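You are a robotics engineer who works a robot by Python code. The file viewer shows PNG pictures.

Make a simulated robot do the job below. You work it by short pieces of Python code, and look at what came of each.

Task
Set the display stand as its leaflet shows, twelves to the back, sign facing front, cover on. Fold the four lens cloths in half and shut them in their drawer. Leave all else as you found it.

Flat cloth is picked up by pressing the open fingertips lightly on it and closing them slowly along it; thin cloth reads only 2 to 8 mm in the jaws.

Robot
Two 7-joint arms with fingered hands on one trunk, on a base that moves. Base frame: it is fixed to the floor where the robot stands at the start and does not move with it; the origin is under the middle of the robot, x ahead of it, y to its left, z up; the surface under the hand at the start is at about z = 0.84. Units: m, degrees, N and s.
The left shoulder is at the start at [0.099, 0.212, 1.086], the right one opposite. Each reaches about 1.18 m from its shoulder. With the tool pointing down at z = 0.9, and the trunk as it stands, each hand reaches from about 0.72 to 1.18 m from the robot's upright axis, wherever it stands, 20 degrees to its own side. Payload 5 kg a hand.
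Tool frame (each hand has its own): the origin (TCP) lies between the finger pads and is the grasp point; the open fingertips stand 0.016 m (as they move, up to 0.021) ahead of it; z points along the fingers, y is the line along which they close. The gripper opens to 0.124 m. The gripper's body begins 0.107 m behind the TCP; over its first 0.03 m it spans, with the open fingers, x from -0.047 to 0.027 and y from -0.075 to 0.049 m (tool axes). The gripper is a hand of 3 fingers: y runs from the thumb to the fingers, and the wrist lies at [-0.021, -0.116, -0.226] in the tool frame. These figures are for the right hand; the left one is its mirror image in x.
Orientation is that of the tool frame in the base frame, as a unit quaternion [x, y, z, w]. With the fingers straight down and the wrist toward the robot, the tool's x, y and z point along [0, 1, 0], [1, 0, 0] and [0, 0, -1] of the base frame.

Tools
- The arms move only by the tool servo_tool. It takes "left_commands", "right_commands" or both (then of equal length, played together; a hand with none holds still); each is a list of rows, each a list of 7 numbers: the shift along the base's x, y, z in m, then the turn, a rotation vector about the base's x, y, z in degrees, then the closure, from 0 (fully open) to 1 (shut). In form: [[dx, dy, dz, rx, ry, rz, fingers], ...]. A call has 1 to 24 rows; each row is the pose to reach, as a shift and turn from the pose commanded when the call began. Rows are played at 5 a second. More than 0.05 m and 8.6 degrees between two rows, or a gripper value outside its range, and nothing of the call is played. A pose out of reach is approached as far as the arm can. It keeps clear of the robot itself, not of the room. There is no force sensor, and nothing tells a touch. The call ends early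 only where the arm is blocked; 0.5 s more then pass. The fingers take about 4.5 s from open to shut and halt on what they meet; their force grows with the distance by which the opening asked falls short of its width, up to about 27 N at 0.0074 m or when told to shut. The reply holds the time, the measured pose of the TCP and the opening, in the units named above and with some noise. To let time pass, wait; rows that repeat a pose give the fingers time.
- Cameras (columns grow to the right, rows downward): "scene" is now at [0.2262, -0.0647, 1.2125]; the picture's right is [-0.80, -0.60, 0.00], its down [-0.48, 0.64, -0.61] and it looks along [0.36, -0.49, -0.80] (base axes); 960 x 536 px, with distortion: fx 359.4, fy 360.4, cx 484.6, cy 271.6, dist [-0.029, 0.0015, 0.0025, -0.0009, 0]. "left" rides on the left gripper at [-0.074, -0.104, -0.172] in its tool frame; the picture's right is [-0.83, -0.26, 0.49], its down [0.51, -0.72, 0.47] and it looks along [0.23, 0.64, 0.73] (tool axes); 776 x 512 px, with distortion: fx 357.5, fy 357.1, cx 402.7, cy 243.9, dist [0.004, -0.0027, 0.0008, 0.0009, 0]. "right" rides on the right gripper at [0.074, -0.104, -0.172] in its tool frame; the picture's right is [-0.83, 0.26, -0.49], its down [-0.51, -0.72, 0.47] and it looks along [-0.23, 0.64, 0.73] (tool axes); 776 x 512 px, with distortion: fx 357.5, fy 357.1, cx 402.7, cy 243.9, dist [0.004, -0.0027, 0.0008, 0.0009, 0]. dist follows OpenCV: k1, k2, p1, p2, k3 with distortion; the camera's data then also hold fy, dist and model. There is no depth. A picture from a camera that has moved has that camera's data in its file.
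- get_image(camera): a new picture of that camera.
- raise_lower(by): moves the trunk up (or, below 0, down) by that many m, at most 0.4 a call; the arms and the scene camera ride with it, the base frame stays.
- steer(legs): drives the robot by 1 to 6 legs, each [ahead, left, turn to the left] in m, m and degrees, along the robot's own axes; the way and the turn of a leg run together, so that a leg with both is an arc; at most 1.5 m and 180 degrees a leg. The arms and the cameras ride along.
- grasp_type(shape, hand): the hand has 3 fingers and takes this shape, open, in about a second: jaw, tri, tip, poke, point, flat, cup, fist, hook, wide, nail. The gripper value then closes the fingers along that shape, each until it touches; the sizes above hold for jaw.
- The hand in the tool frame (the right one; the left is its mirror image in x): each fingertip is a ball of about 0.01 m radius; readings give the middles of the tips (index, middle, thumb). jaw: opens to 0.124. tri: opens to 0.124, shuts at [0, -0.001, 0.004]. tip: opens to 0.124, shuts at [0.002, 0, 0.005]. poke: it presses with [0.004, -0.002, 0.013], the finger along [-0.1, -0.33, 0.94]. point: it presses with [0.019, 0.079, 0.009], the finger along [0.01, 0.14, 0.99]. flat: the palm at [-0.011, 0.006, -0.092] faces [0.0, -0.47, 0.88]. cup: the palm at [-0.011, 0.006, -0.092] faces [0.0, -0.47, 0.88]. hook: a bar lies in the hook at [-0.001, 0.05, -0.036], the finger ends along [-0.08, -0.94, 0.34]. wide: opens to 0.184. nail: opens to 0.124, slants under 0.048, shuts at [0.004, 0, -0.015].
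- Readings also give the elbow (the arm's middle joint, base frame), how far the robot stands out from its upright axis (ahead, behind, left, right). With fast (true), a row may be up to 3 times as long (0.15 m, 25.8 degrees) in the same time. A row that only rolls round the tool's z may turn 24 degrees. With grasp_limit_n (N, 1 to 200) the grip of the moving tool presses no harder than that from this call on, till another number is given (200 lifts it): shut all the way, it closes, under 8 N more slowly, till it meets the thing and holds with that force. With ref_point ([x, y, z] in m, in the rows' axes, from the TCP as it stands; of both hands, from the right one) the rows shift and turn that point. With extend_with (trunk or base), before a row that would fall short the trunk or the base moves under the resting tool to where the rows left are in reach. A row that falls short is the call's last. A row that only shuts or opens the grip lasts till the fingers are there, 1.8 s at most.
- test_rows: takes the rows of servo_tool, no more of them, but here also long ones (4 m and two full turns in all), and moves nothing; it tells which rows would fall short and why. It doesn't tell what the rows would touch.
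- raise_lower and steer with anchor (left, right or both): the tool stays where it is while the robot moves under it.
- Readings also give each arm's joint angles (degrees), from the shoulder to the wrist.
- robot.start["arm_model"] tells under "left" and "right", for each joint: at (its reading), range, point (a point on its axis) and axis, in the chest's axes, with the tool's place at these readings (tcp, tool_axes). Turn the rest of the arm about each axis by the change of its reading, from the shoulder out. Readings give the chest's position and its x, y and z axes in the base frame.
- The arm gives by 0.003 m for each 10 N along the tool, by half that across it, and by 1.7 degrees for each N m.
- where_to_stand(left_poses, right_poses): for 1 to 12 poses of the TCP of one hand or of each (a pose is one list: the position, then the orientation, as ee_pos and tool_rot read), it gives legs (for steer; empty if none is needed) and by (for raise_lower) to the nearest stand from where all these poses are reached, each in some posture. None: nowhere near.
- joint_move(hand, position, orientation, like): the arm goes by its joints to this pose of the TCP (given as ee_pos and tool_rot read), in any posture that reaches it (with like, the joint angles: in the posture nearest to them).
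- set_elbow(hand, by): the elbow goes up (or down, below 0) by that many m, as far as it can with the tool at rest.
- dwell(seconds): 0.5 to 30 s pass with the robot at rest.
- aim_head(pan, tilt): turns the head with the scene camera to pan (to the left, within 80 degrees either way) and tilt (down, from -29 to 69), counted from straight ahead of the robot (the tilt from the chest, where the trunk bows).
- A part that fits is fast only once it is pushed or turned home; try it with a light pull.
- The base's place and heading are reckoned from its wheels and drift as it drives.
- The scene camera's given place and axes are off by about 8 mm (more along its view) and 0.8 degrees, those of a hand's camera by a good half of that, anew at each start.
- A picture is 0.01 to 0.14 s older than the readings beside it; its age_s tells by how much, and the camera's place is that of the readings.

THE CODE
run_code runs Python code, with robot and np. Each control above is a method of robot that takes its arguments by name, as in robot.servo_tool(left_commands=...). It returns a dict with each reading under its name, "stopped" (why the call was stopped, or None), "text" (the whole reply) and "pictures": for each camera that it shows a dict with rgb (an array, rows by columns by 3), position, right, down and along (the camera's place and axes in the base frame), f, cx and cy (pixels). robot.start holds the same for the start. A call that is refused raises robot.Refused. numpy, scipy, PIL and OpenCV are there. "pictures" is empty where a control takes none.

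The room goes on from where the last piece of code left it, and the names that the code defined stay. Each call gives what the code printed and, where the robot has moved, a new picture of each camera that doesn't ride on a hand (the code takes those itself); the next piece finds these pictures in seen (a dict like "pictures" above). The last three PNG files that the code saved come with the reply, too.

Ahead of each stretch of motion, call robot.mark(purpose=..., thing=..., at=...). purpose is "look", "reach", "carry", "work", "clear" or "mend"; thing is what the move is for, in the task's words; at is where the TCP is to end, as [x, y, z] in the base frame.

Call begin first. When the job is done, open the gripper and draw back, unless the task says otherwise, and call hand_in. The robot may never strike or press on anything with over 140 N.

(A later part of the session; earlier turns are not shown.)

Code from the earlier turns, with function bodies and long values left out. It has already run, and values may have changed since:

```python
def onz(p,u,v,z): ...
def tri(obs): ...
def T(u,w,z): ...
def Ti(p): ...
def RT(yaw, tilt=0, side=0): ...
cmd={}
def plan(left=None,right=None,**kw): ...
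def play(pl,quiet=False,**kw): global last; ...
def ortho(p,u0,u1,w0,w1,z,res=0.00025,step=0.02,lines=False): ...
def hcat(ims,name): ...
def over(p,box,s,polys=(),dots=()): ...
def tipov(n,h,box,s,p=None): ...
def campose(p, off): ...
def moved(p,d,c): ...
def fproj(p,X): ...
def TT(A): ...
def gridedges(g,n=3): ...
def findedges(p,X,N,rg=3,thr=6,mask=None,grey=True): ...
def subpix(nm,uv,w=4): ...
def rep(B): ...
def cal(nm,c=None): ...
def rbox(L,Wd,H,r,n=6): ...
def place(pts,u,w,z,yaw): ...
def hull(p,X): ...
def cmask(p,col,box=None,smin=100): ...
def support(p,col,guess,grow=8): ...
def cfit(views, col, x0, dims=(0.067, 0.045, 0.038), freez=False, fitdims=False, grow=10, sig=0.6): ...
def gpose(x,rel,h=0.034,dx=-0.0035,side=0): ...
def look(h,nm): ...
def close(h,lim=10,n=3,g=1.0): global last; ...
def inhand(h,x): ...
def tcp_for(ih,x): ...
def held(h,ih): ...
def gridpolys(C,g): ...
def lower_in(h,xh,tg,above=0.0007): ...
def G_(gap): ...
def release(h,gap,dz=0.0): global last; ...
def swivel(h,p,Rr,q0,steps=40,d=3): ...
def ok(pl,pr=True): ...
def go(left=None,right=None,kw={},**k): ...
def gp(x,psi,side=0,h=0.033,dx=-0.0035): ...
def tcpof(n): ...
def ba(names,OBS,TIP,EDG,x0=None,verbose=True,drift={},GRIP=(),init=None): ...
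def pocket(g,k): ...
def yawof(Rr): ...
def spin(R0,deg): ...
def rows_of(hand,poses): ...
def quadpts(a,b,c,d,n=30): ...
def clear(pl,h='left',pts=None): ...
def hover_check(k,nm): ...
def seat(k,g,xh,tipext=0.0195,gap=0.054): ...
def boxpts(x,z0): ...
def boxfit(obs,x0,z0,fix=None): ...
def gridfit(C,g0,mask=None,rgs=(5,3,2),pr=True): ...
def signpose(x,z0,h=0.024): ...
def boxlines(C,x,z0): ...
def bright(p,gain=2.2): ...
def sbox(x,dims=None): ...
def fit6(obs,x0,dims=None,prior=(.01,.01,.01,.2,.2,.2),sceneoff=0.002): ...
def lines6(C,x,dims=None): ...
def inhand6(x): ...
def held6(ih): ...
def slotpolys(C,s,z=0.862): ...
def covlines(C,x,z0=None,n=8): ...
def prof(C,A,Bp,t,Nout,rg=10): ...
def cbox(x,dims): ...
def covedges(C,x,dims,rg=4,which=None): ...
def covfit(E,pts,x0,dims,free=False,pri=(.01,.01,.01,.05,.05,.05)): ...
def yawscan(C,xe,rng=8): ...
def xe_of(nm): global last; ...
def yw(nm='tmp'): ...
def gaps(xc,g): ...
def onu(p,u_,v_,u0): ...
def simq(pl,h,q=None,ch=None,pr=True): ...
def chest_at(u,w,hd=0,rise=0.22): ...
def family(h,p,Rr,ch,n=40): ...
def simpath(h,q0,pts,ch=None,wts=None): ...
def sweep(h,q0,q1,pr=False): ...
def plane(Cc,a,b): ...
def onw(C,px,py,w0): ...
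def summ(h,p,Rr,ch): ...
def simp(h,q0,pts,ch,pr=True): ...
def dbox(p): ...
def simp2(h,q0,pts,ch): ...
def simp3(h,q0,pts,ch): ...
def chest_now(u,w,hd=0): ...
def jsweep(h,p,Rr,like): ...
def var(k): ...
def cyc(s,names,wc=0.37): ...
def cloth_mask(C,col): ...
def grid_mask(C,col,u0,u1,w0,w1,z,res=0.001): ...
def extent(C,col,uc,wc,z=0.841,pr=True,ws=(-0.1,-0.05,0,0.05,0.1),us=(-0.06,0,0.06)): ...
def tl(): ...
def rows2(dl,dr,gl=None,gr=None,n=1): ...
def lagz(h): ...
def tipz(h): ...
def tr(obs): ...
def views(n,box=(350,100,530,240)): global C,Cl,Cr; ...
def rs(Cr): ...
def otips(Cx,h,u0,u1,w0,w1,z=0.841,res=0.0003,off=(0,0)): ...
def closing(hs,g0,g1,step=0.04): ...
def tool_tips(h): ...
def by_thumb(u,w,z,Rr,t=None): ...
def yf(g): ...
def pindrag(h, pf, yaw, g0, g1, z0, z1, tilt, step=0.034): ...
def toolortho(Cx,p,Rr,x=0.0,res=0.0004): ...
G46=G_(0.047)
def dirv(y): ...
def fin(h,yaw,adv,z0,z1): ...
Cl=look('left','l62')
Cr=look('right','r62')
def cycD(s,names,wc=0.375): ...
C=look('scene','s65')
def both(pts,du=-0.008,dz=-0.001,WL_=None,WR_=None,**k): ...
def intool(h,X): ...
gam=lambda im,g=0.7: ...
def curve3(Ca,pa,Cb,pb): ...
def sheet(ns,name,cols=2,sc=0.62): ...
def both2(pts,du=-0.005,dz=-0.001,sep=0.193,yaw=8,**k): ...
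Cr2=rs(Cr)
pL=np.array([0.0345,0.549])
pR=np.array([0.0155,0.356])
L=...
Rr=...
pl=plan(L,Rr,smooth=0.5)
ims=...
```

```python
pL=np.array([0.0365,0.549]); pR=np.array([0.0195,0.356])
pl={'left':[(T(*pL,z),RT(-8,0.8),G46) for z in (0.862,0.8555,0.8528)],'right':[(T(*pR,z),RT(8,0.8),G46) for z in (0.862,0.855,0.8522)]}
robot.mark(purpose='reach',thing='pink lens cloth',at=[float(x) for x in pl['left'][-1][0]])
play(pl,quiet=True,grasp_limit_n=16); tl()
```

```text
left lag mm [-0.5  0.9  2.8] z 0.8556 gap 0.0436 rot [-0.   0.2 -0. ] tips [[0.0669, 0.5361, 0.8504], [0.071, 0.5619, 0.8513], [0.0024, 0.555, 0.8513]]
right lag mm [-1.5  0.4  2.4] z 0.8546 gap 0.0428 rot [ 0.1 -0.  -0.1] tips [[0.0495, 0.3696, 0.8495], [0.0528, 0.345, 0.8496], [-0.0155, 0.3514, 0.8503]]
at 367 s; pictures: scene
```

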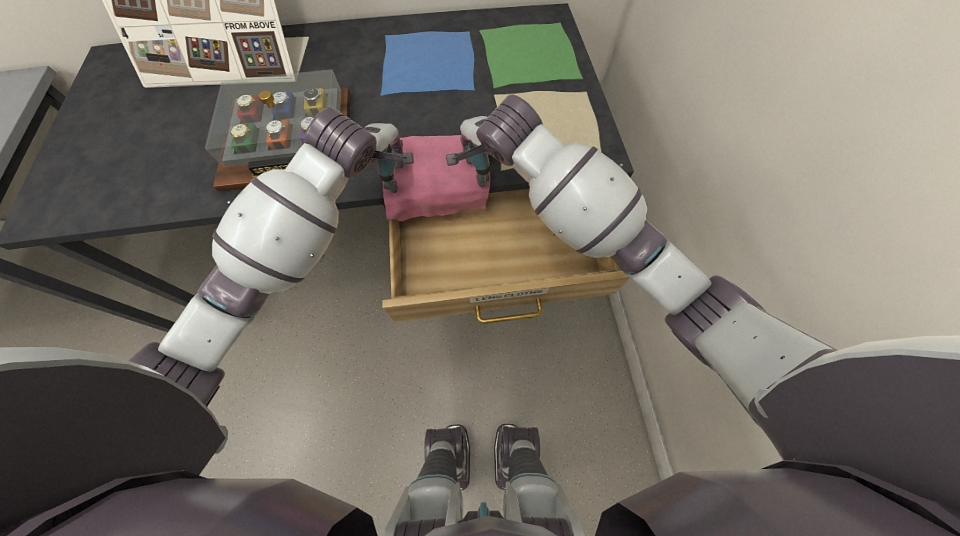

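```python
zL,zR=0.8528,0.8510
pfL=pL+dirv(-8)*yf(G46); pfR=pR+dirv(8)*yf(G46)
pl={'left':[(T(*pL,zL),RT(-8,0.8),G46)]+pindrag('left',pfL,-8,G46,0.80,zL,zL-0.001,0.8),'right':[(T(*pR,zR),RT(8,0.8),G46)]+pindrag('right',pfR,8,G46,0.80,zR,zR-0.001,0.8)}
robot.mark(purpose='reach',thing='pink lens cloth',at=[float(x) for x in pl['left'][-1][0]])
play(pl,quiet=True,grasp_limit_n=16); tl()
views(74,(340,90,640,280))
```

```text
left lag mm [-0.5  0.7  2.1] z 0.8539 gap 0.0173 rot [-0.1  0.1  0. ] tips [[0.0622, 0.5367, 0.8502], [0.0664, 0.5617, 0.8506], [0.032, 0.5497, 0.8518]]
right lag mm [-0.3  0.2  3. ] z 0.853 gap 0.0166 rot [ 0.2 -0.2 -0.1] tips [[0.0444, 0.3681, 0.849], [0.0489, 0.3444, 0.8485], [0.0148, 0.357, 0.8515]]
at 370 s; pictures: scene, a.png, b.png
```

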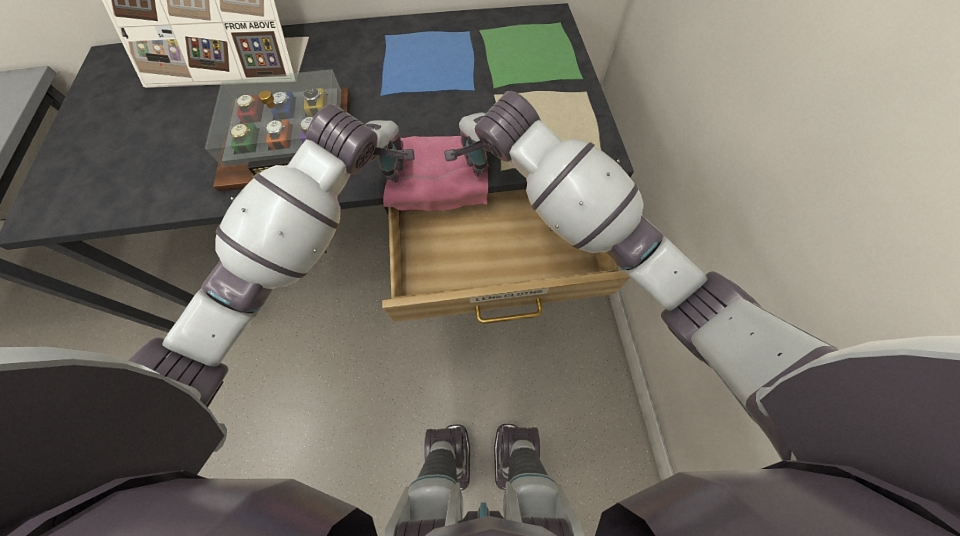

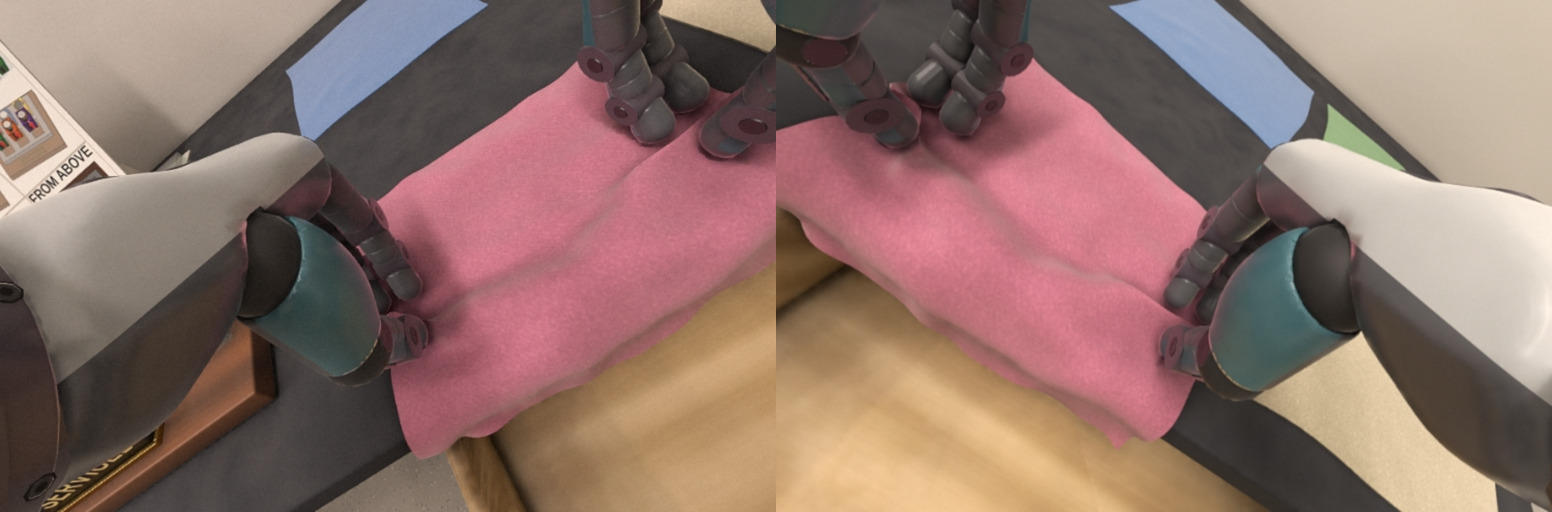

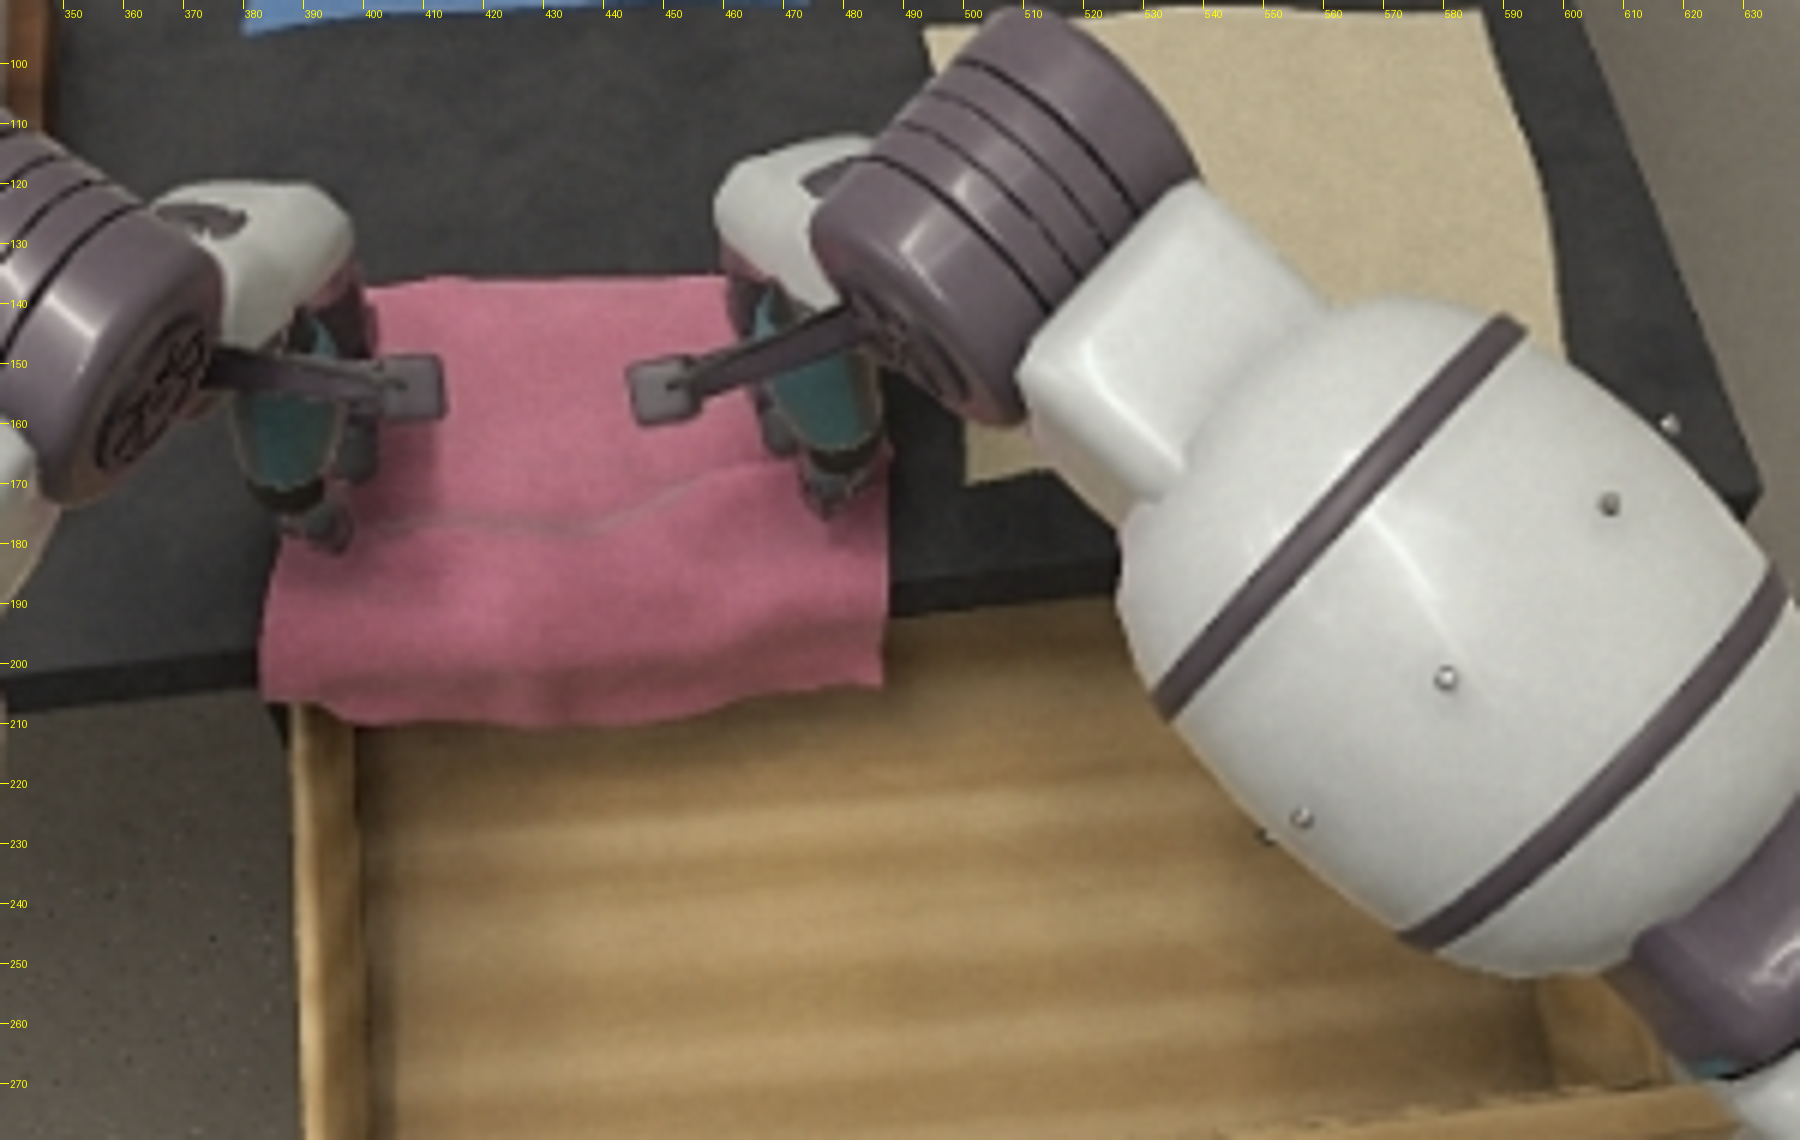

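```python
hcat([gam(over(Cr,(60,60,240,210),5)),gam(over(Cl,(600,60,776,210),5))],'a')
hcat([gam(over(Cl,(340,240,500,390),5)),gam(over(Cr,(330,240,490,400),5))],'b')
```

```text
at 370 s; pictures: a.png, b.png
```

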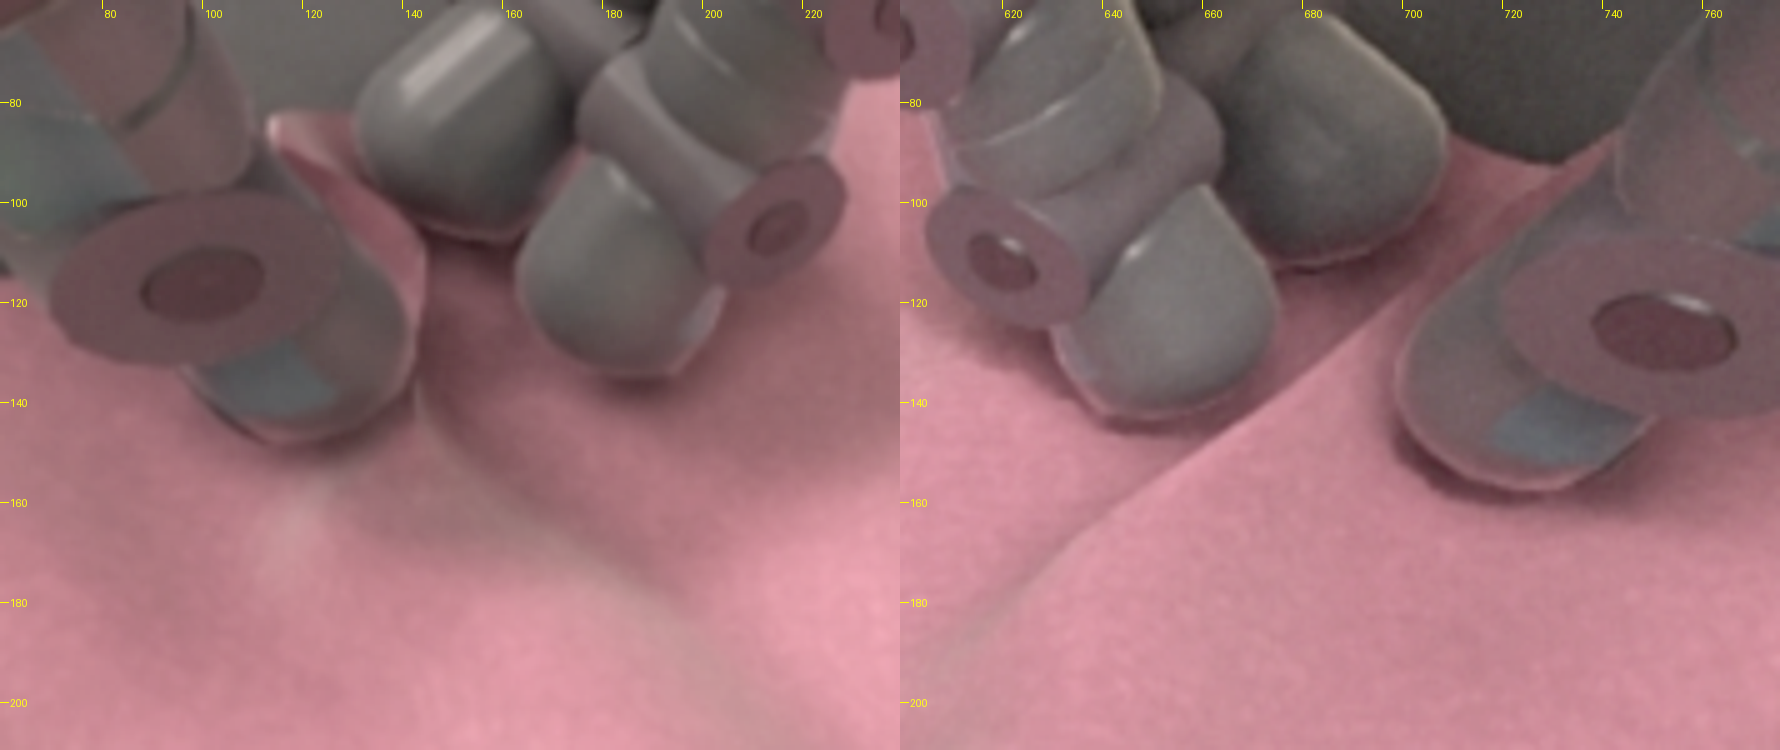

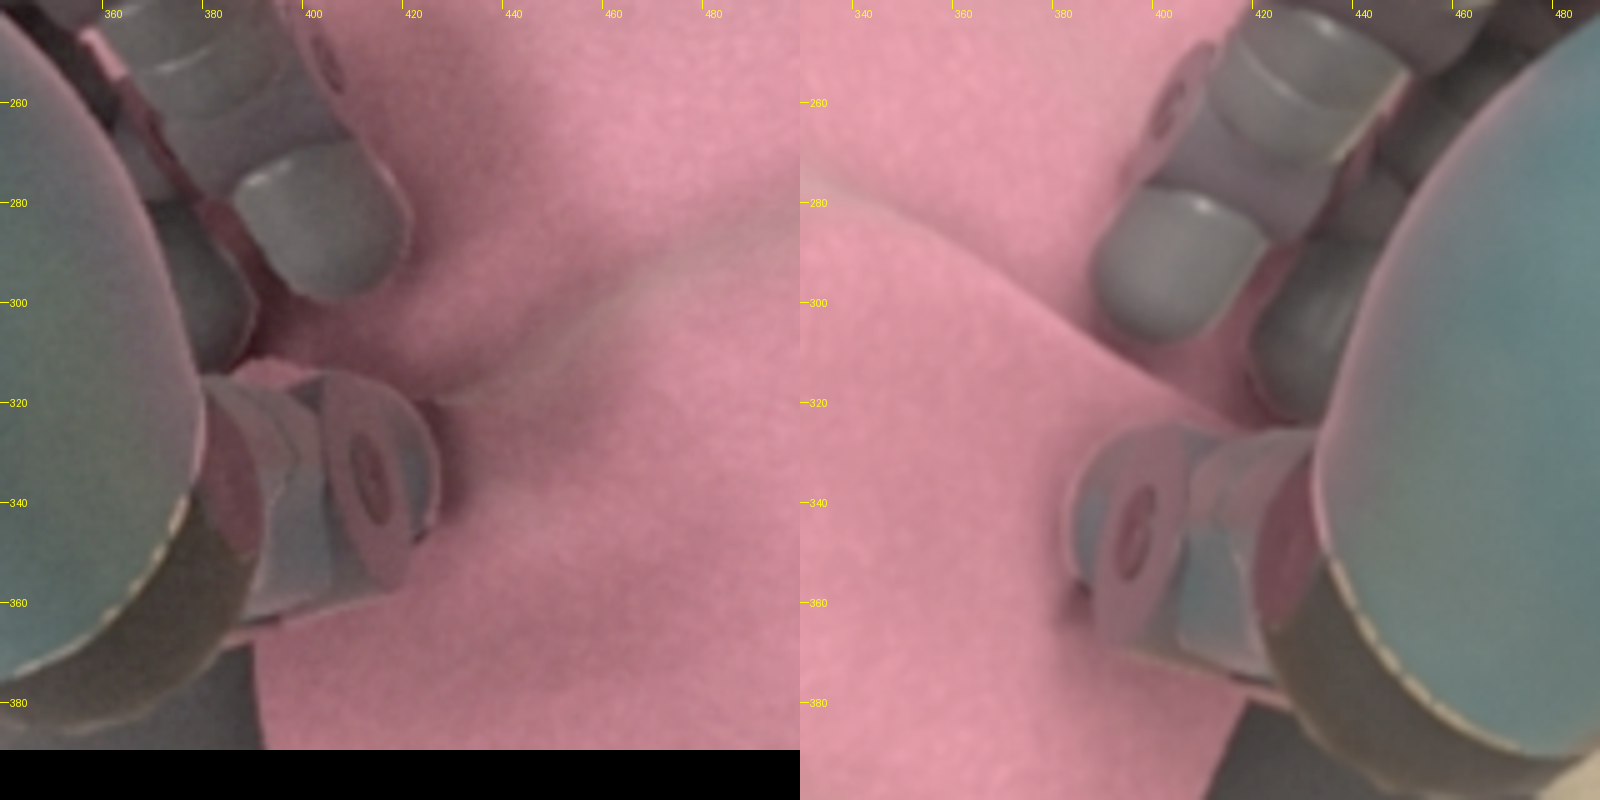

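```python
pl={'left':fin('left',-8,0.008,0.8518,0.8508),'right':fin('right',8,0.008,0.850,0.8495)}
robot.mark(purpose='reach',thing='pink lens cloth',at=[float(x) for x in pl['left'][-1][0]])
play(pl,quiet=True,grasp_limit_n=16); tl()
views(75,(340,90,640,280))
```

```text
left lag mm [-1.1  0.2  2. ] z 0.8528 gap 0.0079 rot [-0.1  0.1  0. ] tips [[0.0615, 0.5377, 0.8501], [0.0672, 0.5606, 0.85], [0.0482, 0.5472, 0.8527]]
right lag mm [-1.1  0.6  2.4] z 0.8519 gap 0.0079 rot [ 0.2 -0.  -0.1] tips [[0.0451, 0.3692, 0.8496], [0.0481, 0.3446, 0.849], [0.0276, 0.3578, 0.8508]]
at 372 s; pictures: scene, a.png, b.png
```

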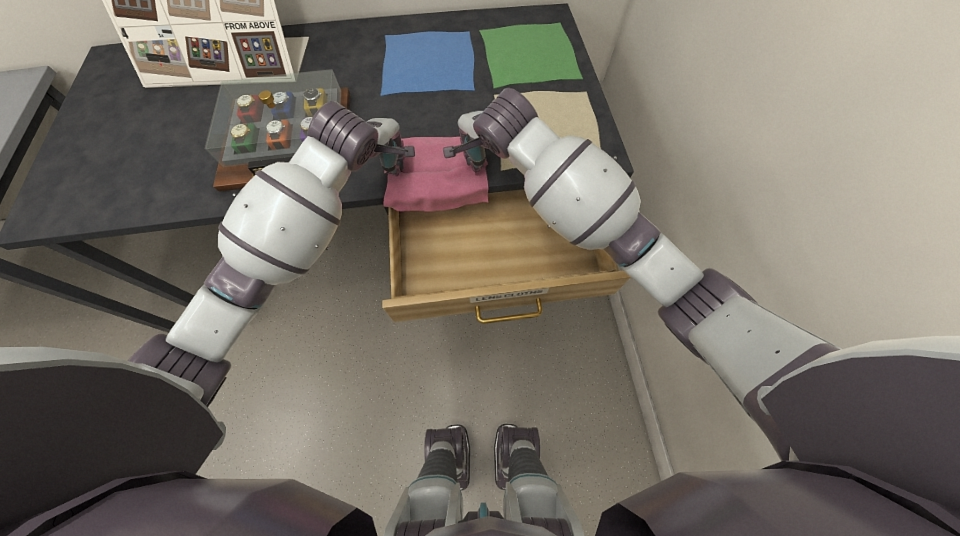

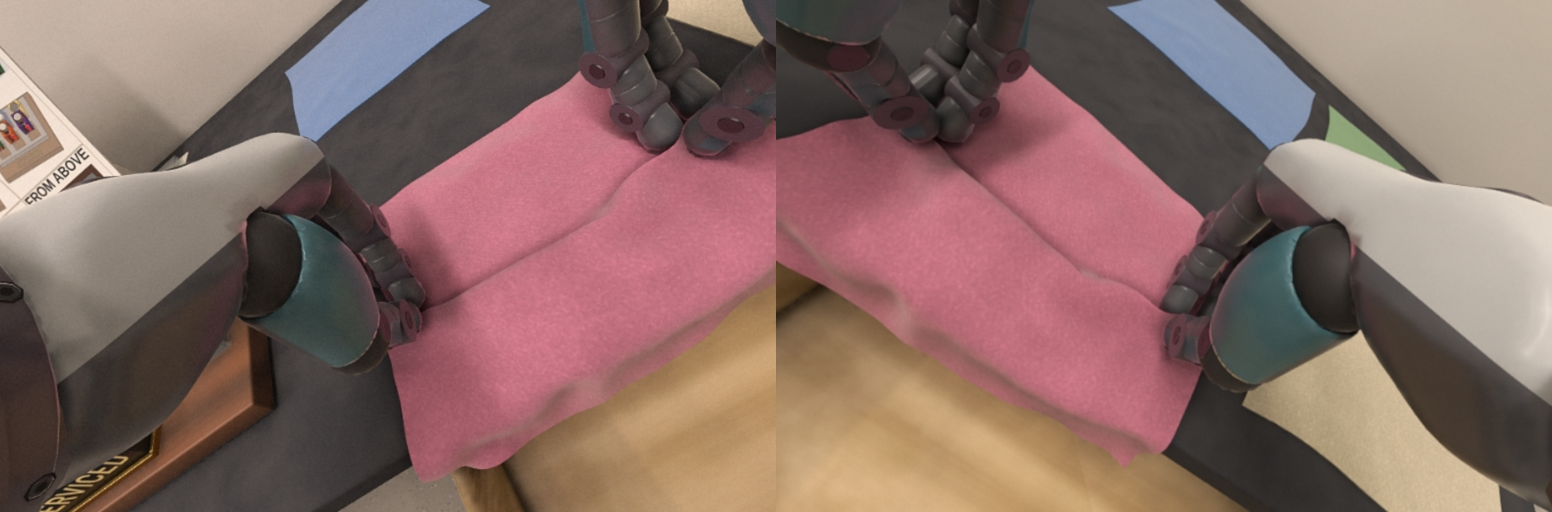

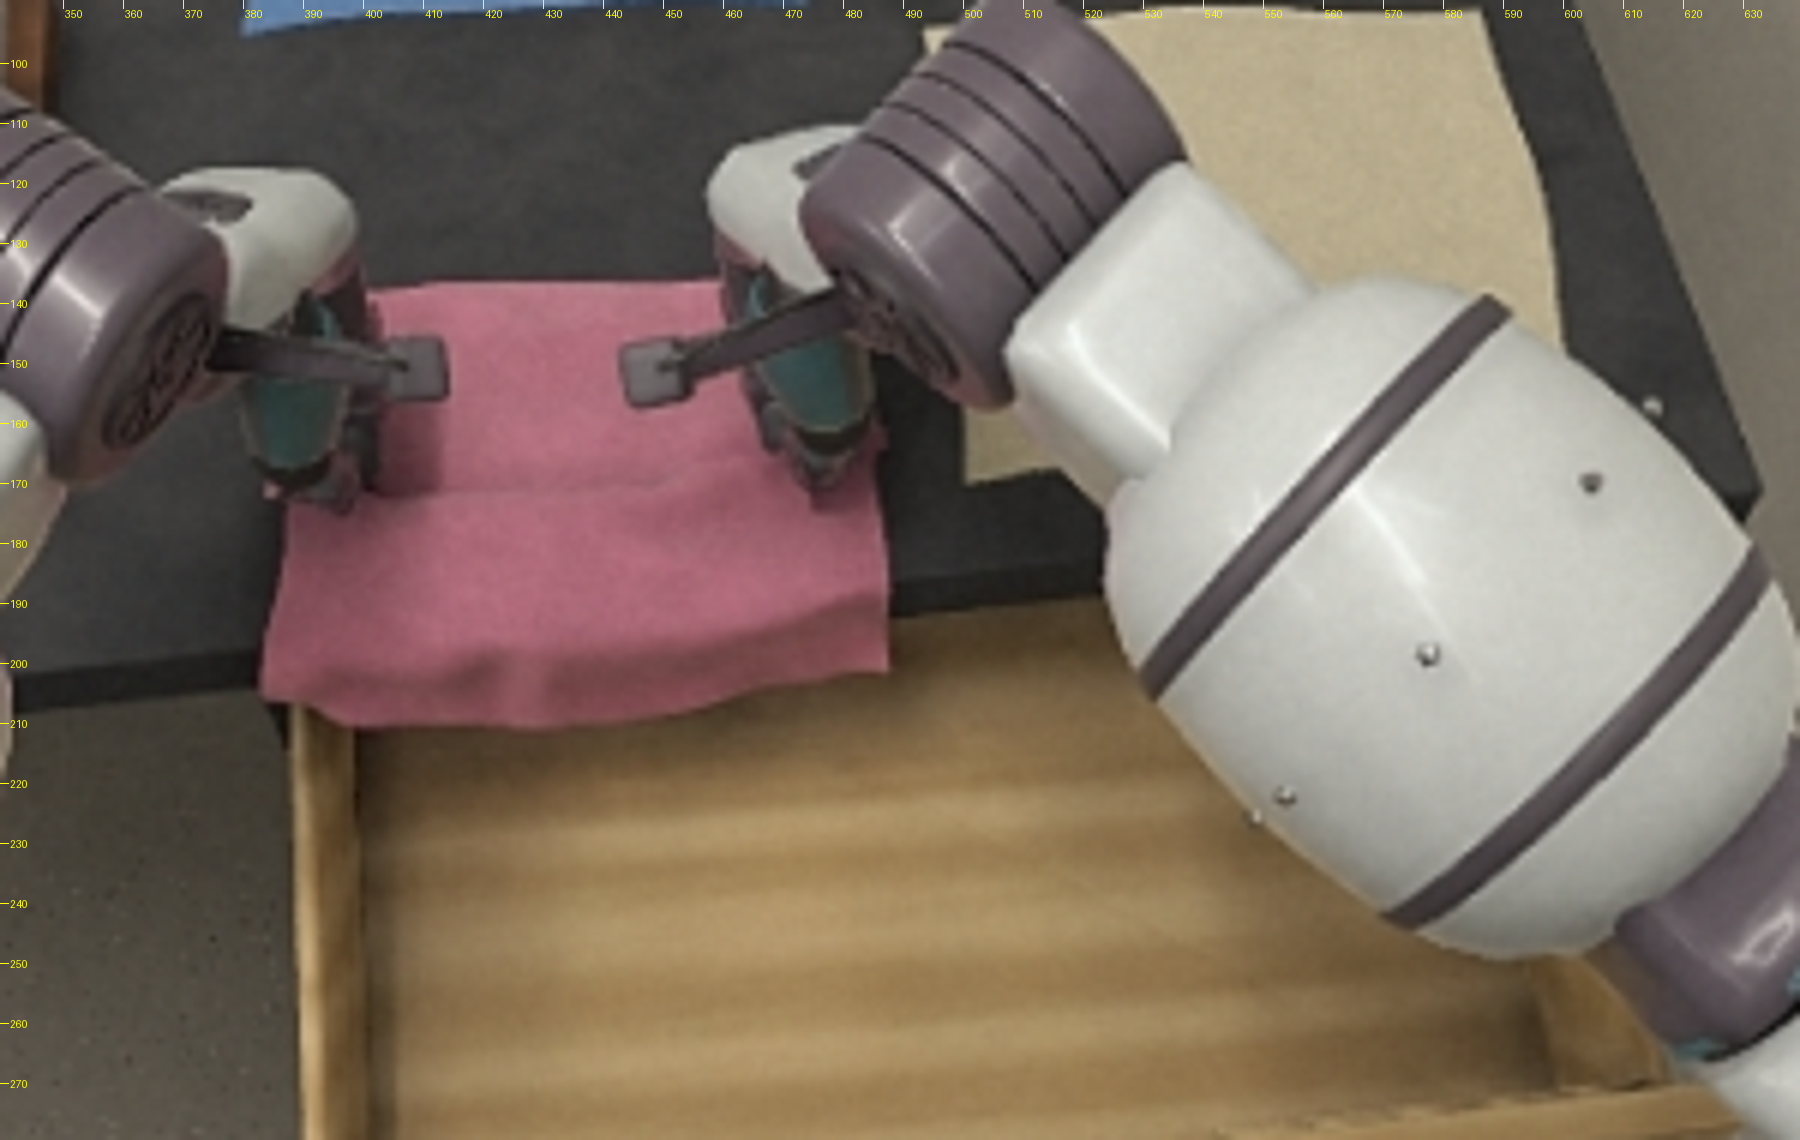

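```python
cl,cr=Ti(cmd['left'][0]),Ti(cmd['right'][0])
def both3(first,pts,du=-0.005,dz=-0.001,sep=0.194,yaw=8,**k):
    L=list(first[0])+[dict(p=T(u,w,z),R=RT(-yaw,t),v=v) for u,w,z,t,v in pts]
    Rr=list(first[1])+[dict(p=T(u+du,w-sep,z+dz),R=RT(yaw,t),v=v) for u,w,z,t,v in pts]
    return plan(L,Rr,**k)
f=([dict(p=T(cl[0],cl[1]+0.001,0.885),v=0.015)],[dict(p=T(cr[0]+0.002,cr[1]-0.002,0.884),v=0.015)])
pl=both3(f,[(0.035,0.546,0.985,0,0.03),(-0.08,0.50,0.985,0,0.035),(-0.165,0.485,0.925,0,0.035),(-0.200,0.485,0.868,0,0.022)],smooth=1.2)
print(len(pl['left']),ok(pl))
for h in pl: o=simq(pl,h,pr=False); print(min(x[1][1] for x in o), max(x[0][3] for x in o))
robot.mark(purpose='carry',thing='pink lens cloth',at=[float(x) for x in pl['left'][-1][0]])
play(pl)
tl()
views(76,(360,170,660,340))
```

```text
18 True
0.8605 137.8548707469569
-0.0656 134.33220357049282
left t 376.7 T [-0.2005  0.4861  0.8685] cmd [-0.2    0.485  0.868] yaw -7.9 rot err 0.3 gap 0.0 q [7.2, 34.6, -39.3, 136.7, -2.2, -87.5, 50.6] elb [-0.5169  0.8959  0.9689]
right t 376.7 T [-0.2053  0.2914  0.8691] cmd [-0.205  0.291  0.867] yaw 7.9 rot err 0.2 gap 0.0054 q [14.1, 39.9, -42.4, 133.9, 10.4, -78.2, 41.4] elb [-0.609  -0.0659  0.999 ]
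left lag mm [-0.5  1.1  0.5] z 0.8685 gap 0.0 rot [-0.1 -0.2  0.1] tips [[-0.194, 0.4767, 0.8633], [-0.1945, 0.5007, 0.8641], [-0.2045, 0.4875, 0.8657]]
right lag mm [-0.3  0.4  2.1] z 0.8691 gap 0.0054 rot [ 0.1  0.1 -0.1] tips [[-0.197, 0.3007, 0.8652], [-0.1954, 0.2776, 0.866], [-0.214, 0.2898, 0.8679]]
at 377 s; pictures: scene, a.png, b.png
```

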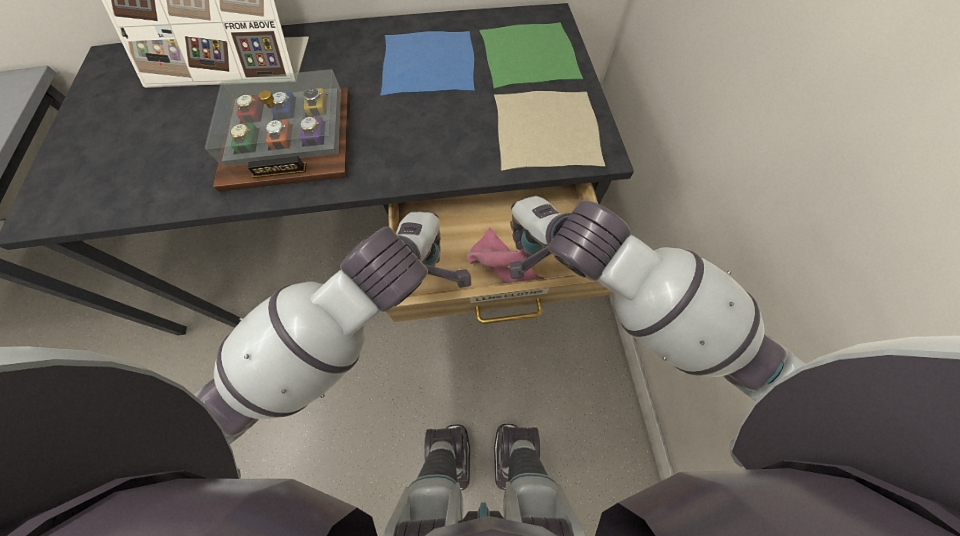

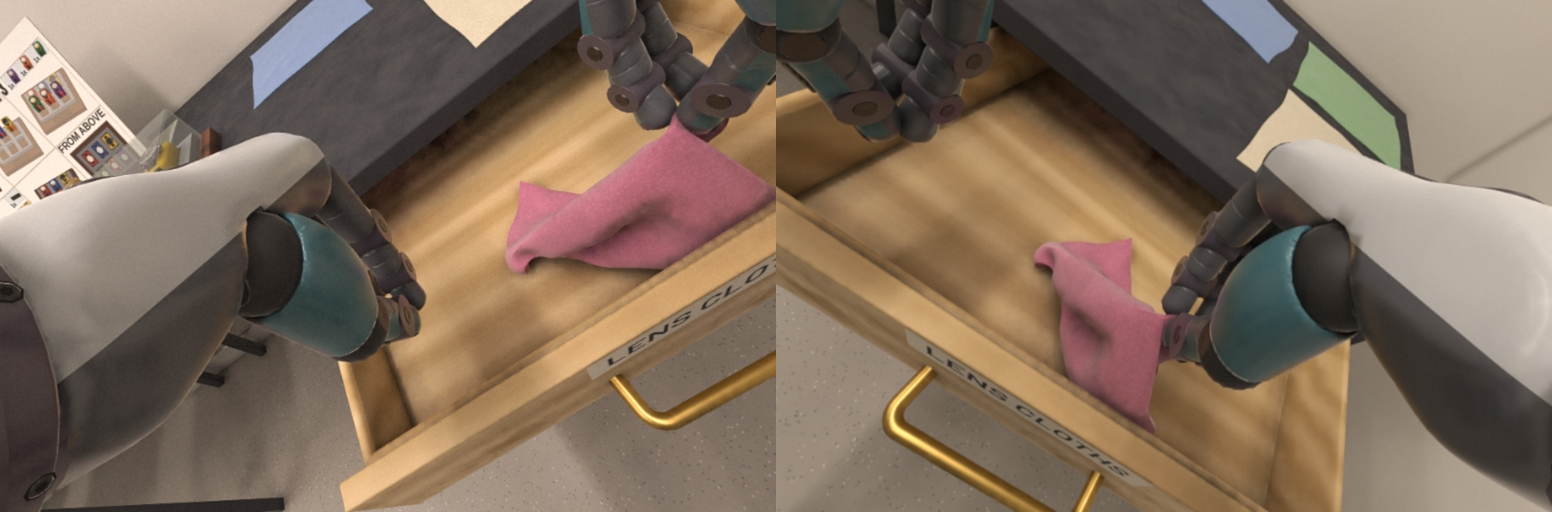

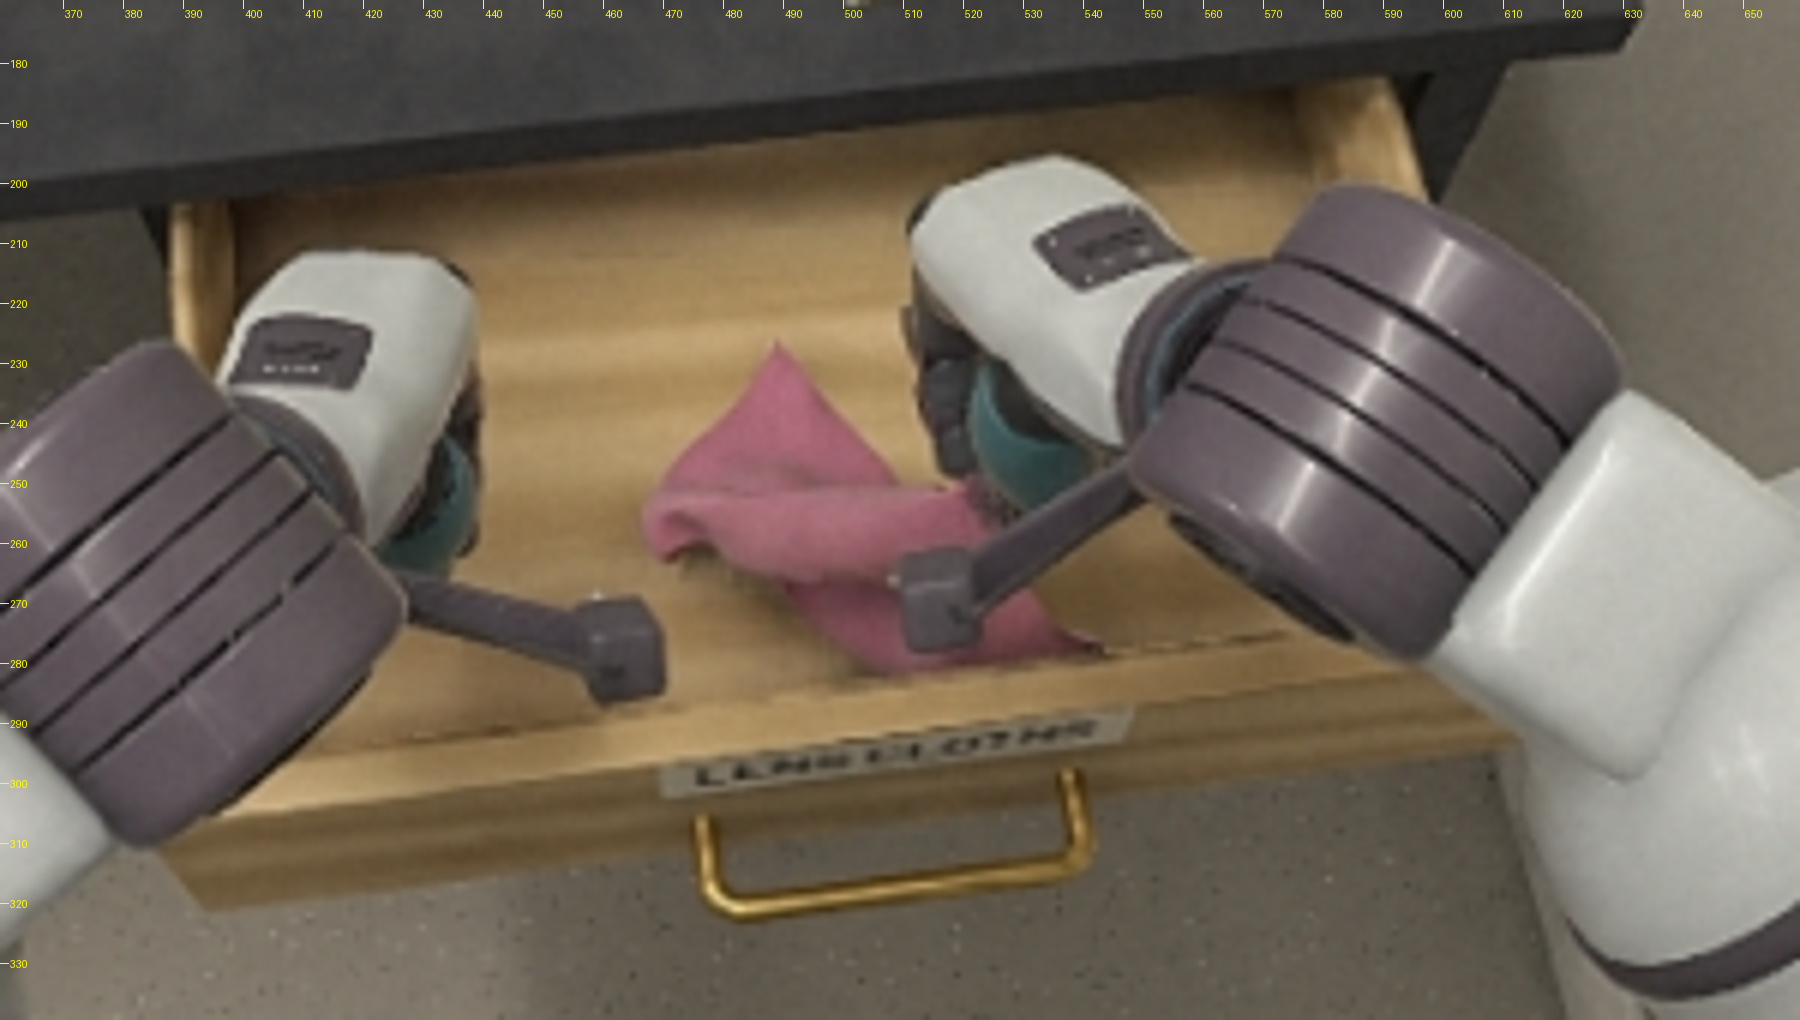

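```python
Cr2=rs(Cr)
gam(over(Cl,(480,100,776,300),6)).save('a.png'); gam(over(Cr,(230,210,430,450),5)).save('b.png'); gam(over(C,(455,215,555,295),12)).save('c.png')
for nm,obs in dict(far=[(Cl,520,181),(Cr2,1132-776,238),(C,489,226.3)],arch=[(Cl,522,274),(Cr2,1036-776,266),(C,470,263)]).items():
    X,e=tri(obs); print(nm,Ti(X),e)
```

```text
far [-0.0575  0.3442  0.7264] [[-1.8, -0.3], [1.4, 0.7], [-0.1, 0.7]]
arch [-0.1433  0.4048  0.7104] [[0.3, 0.1], [0.8, -0.7], [-0.1, 0.3]]
at 377 s; pictures: a.png, b.png, c.png
```

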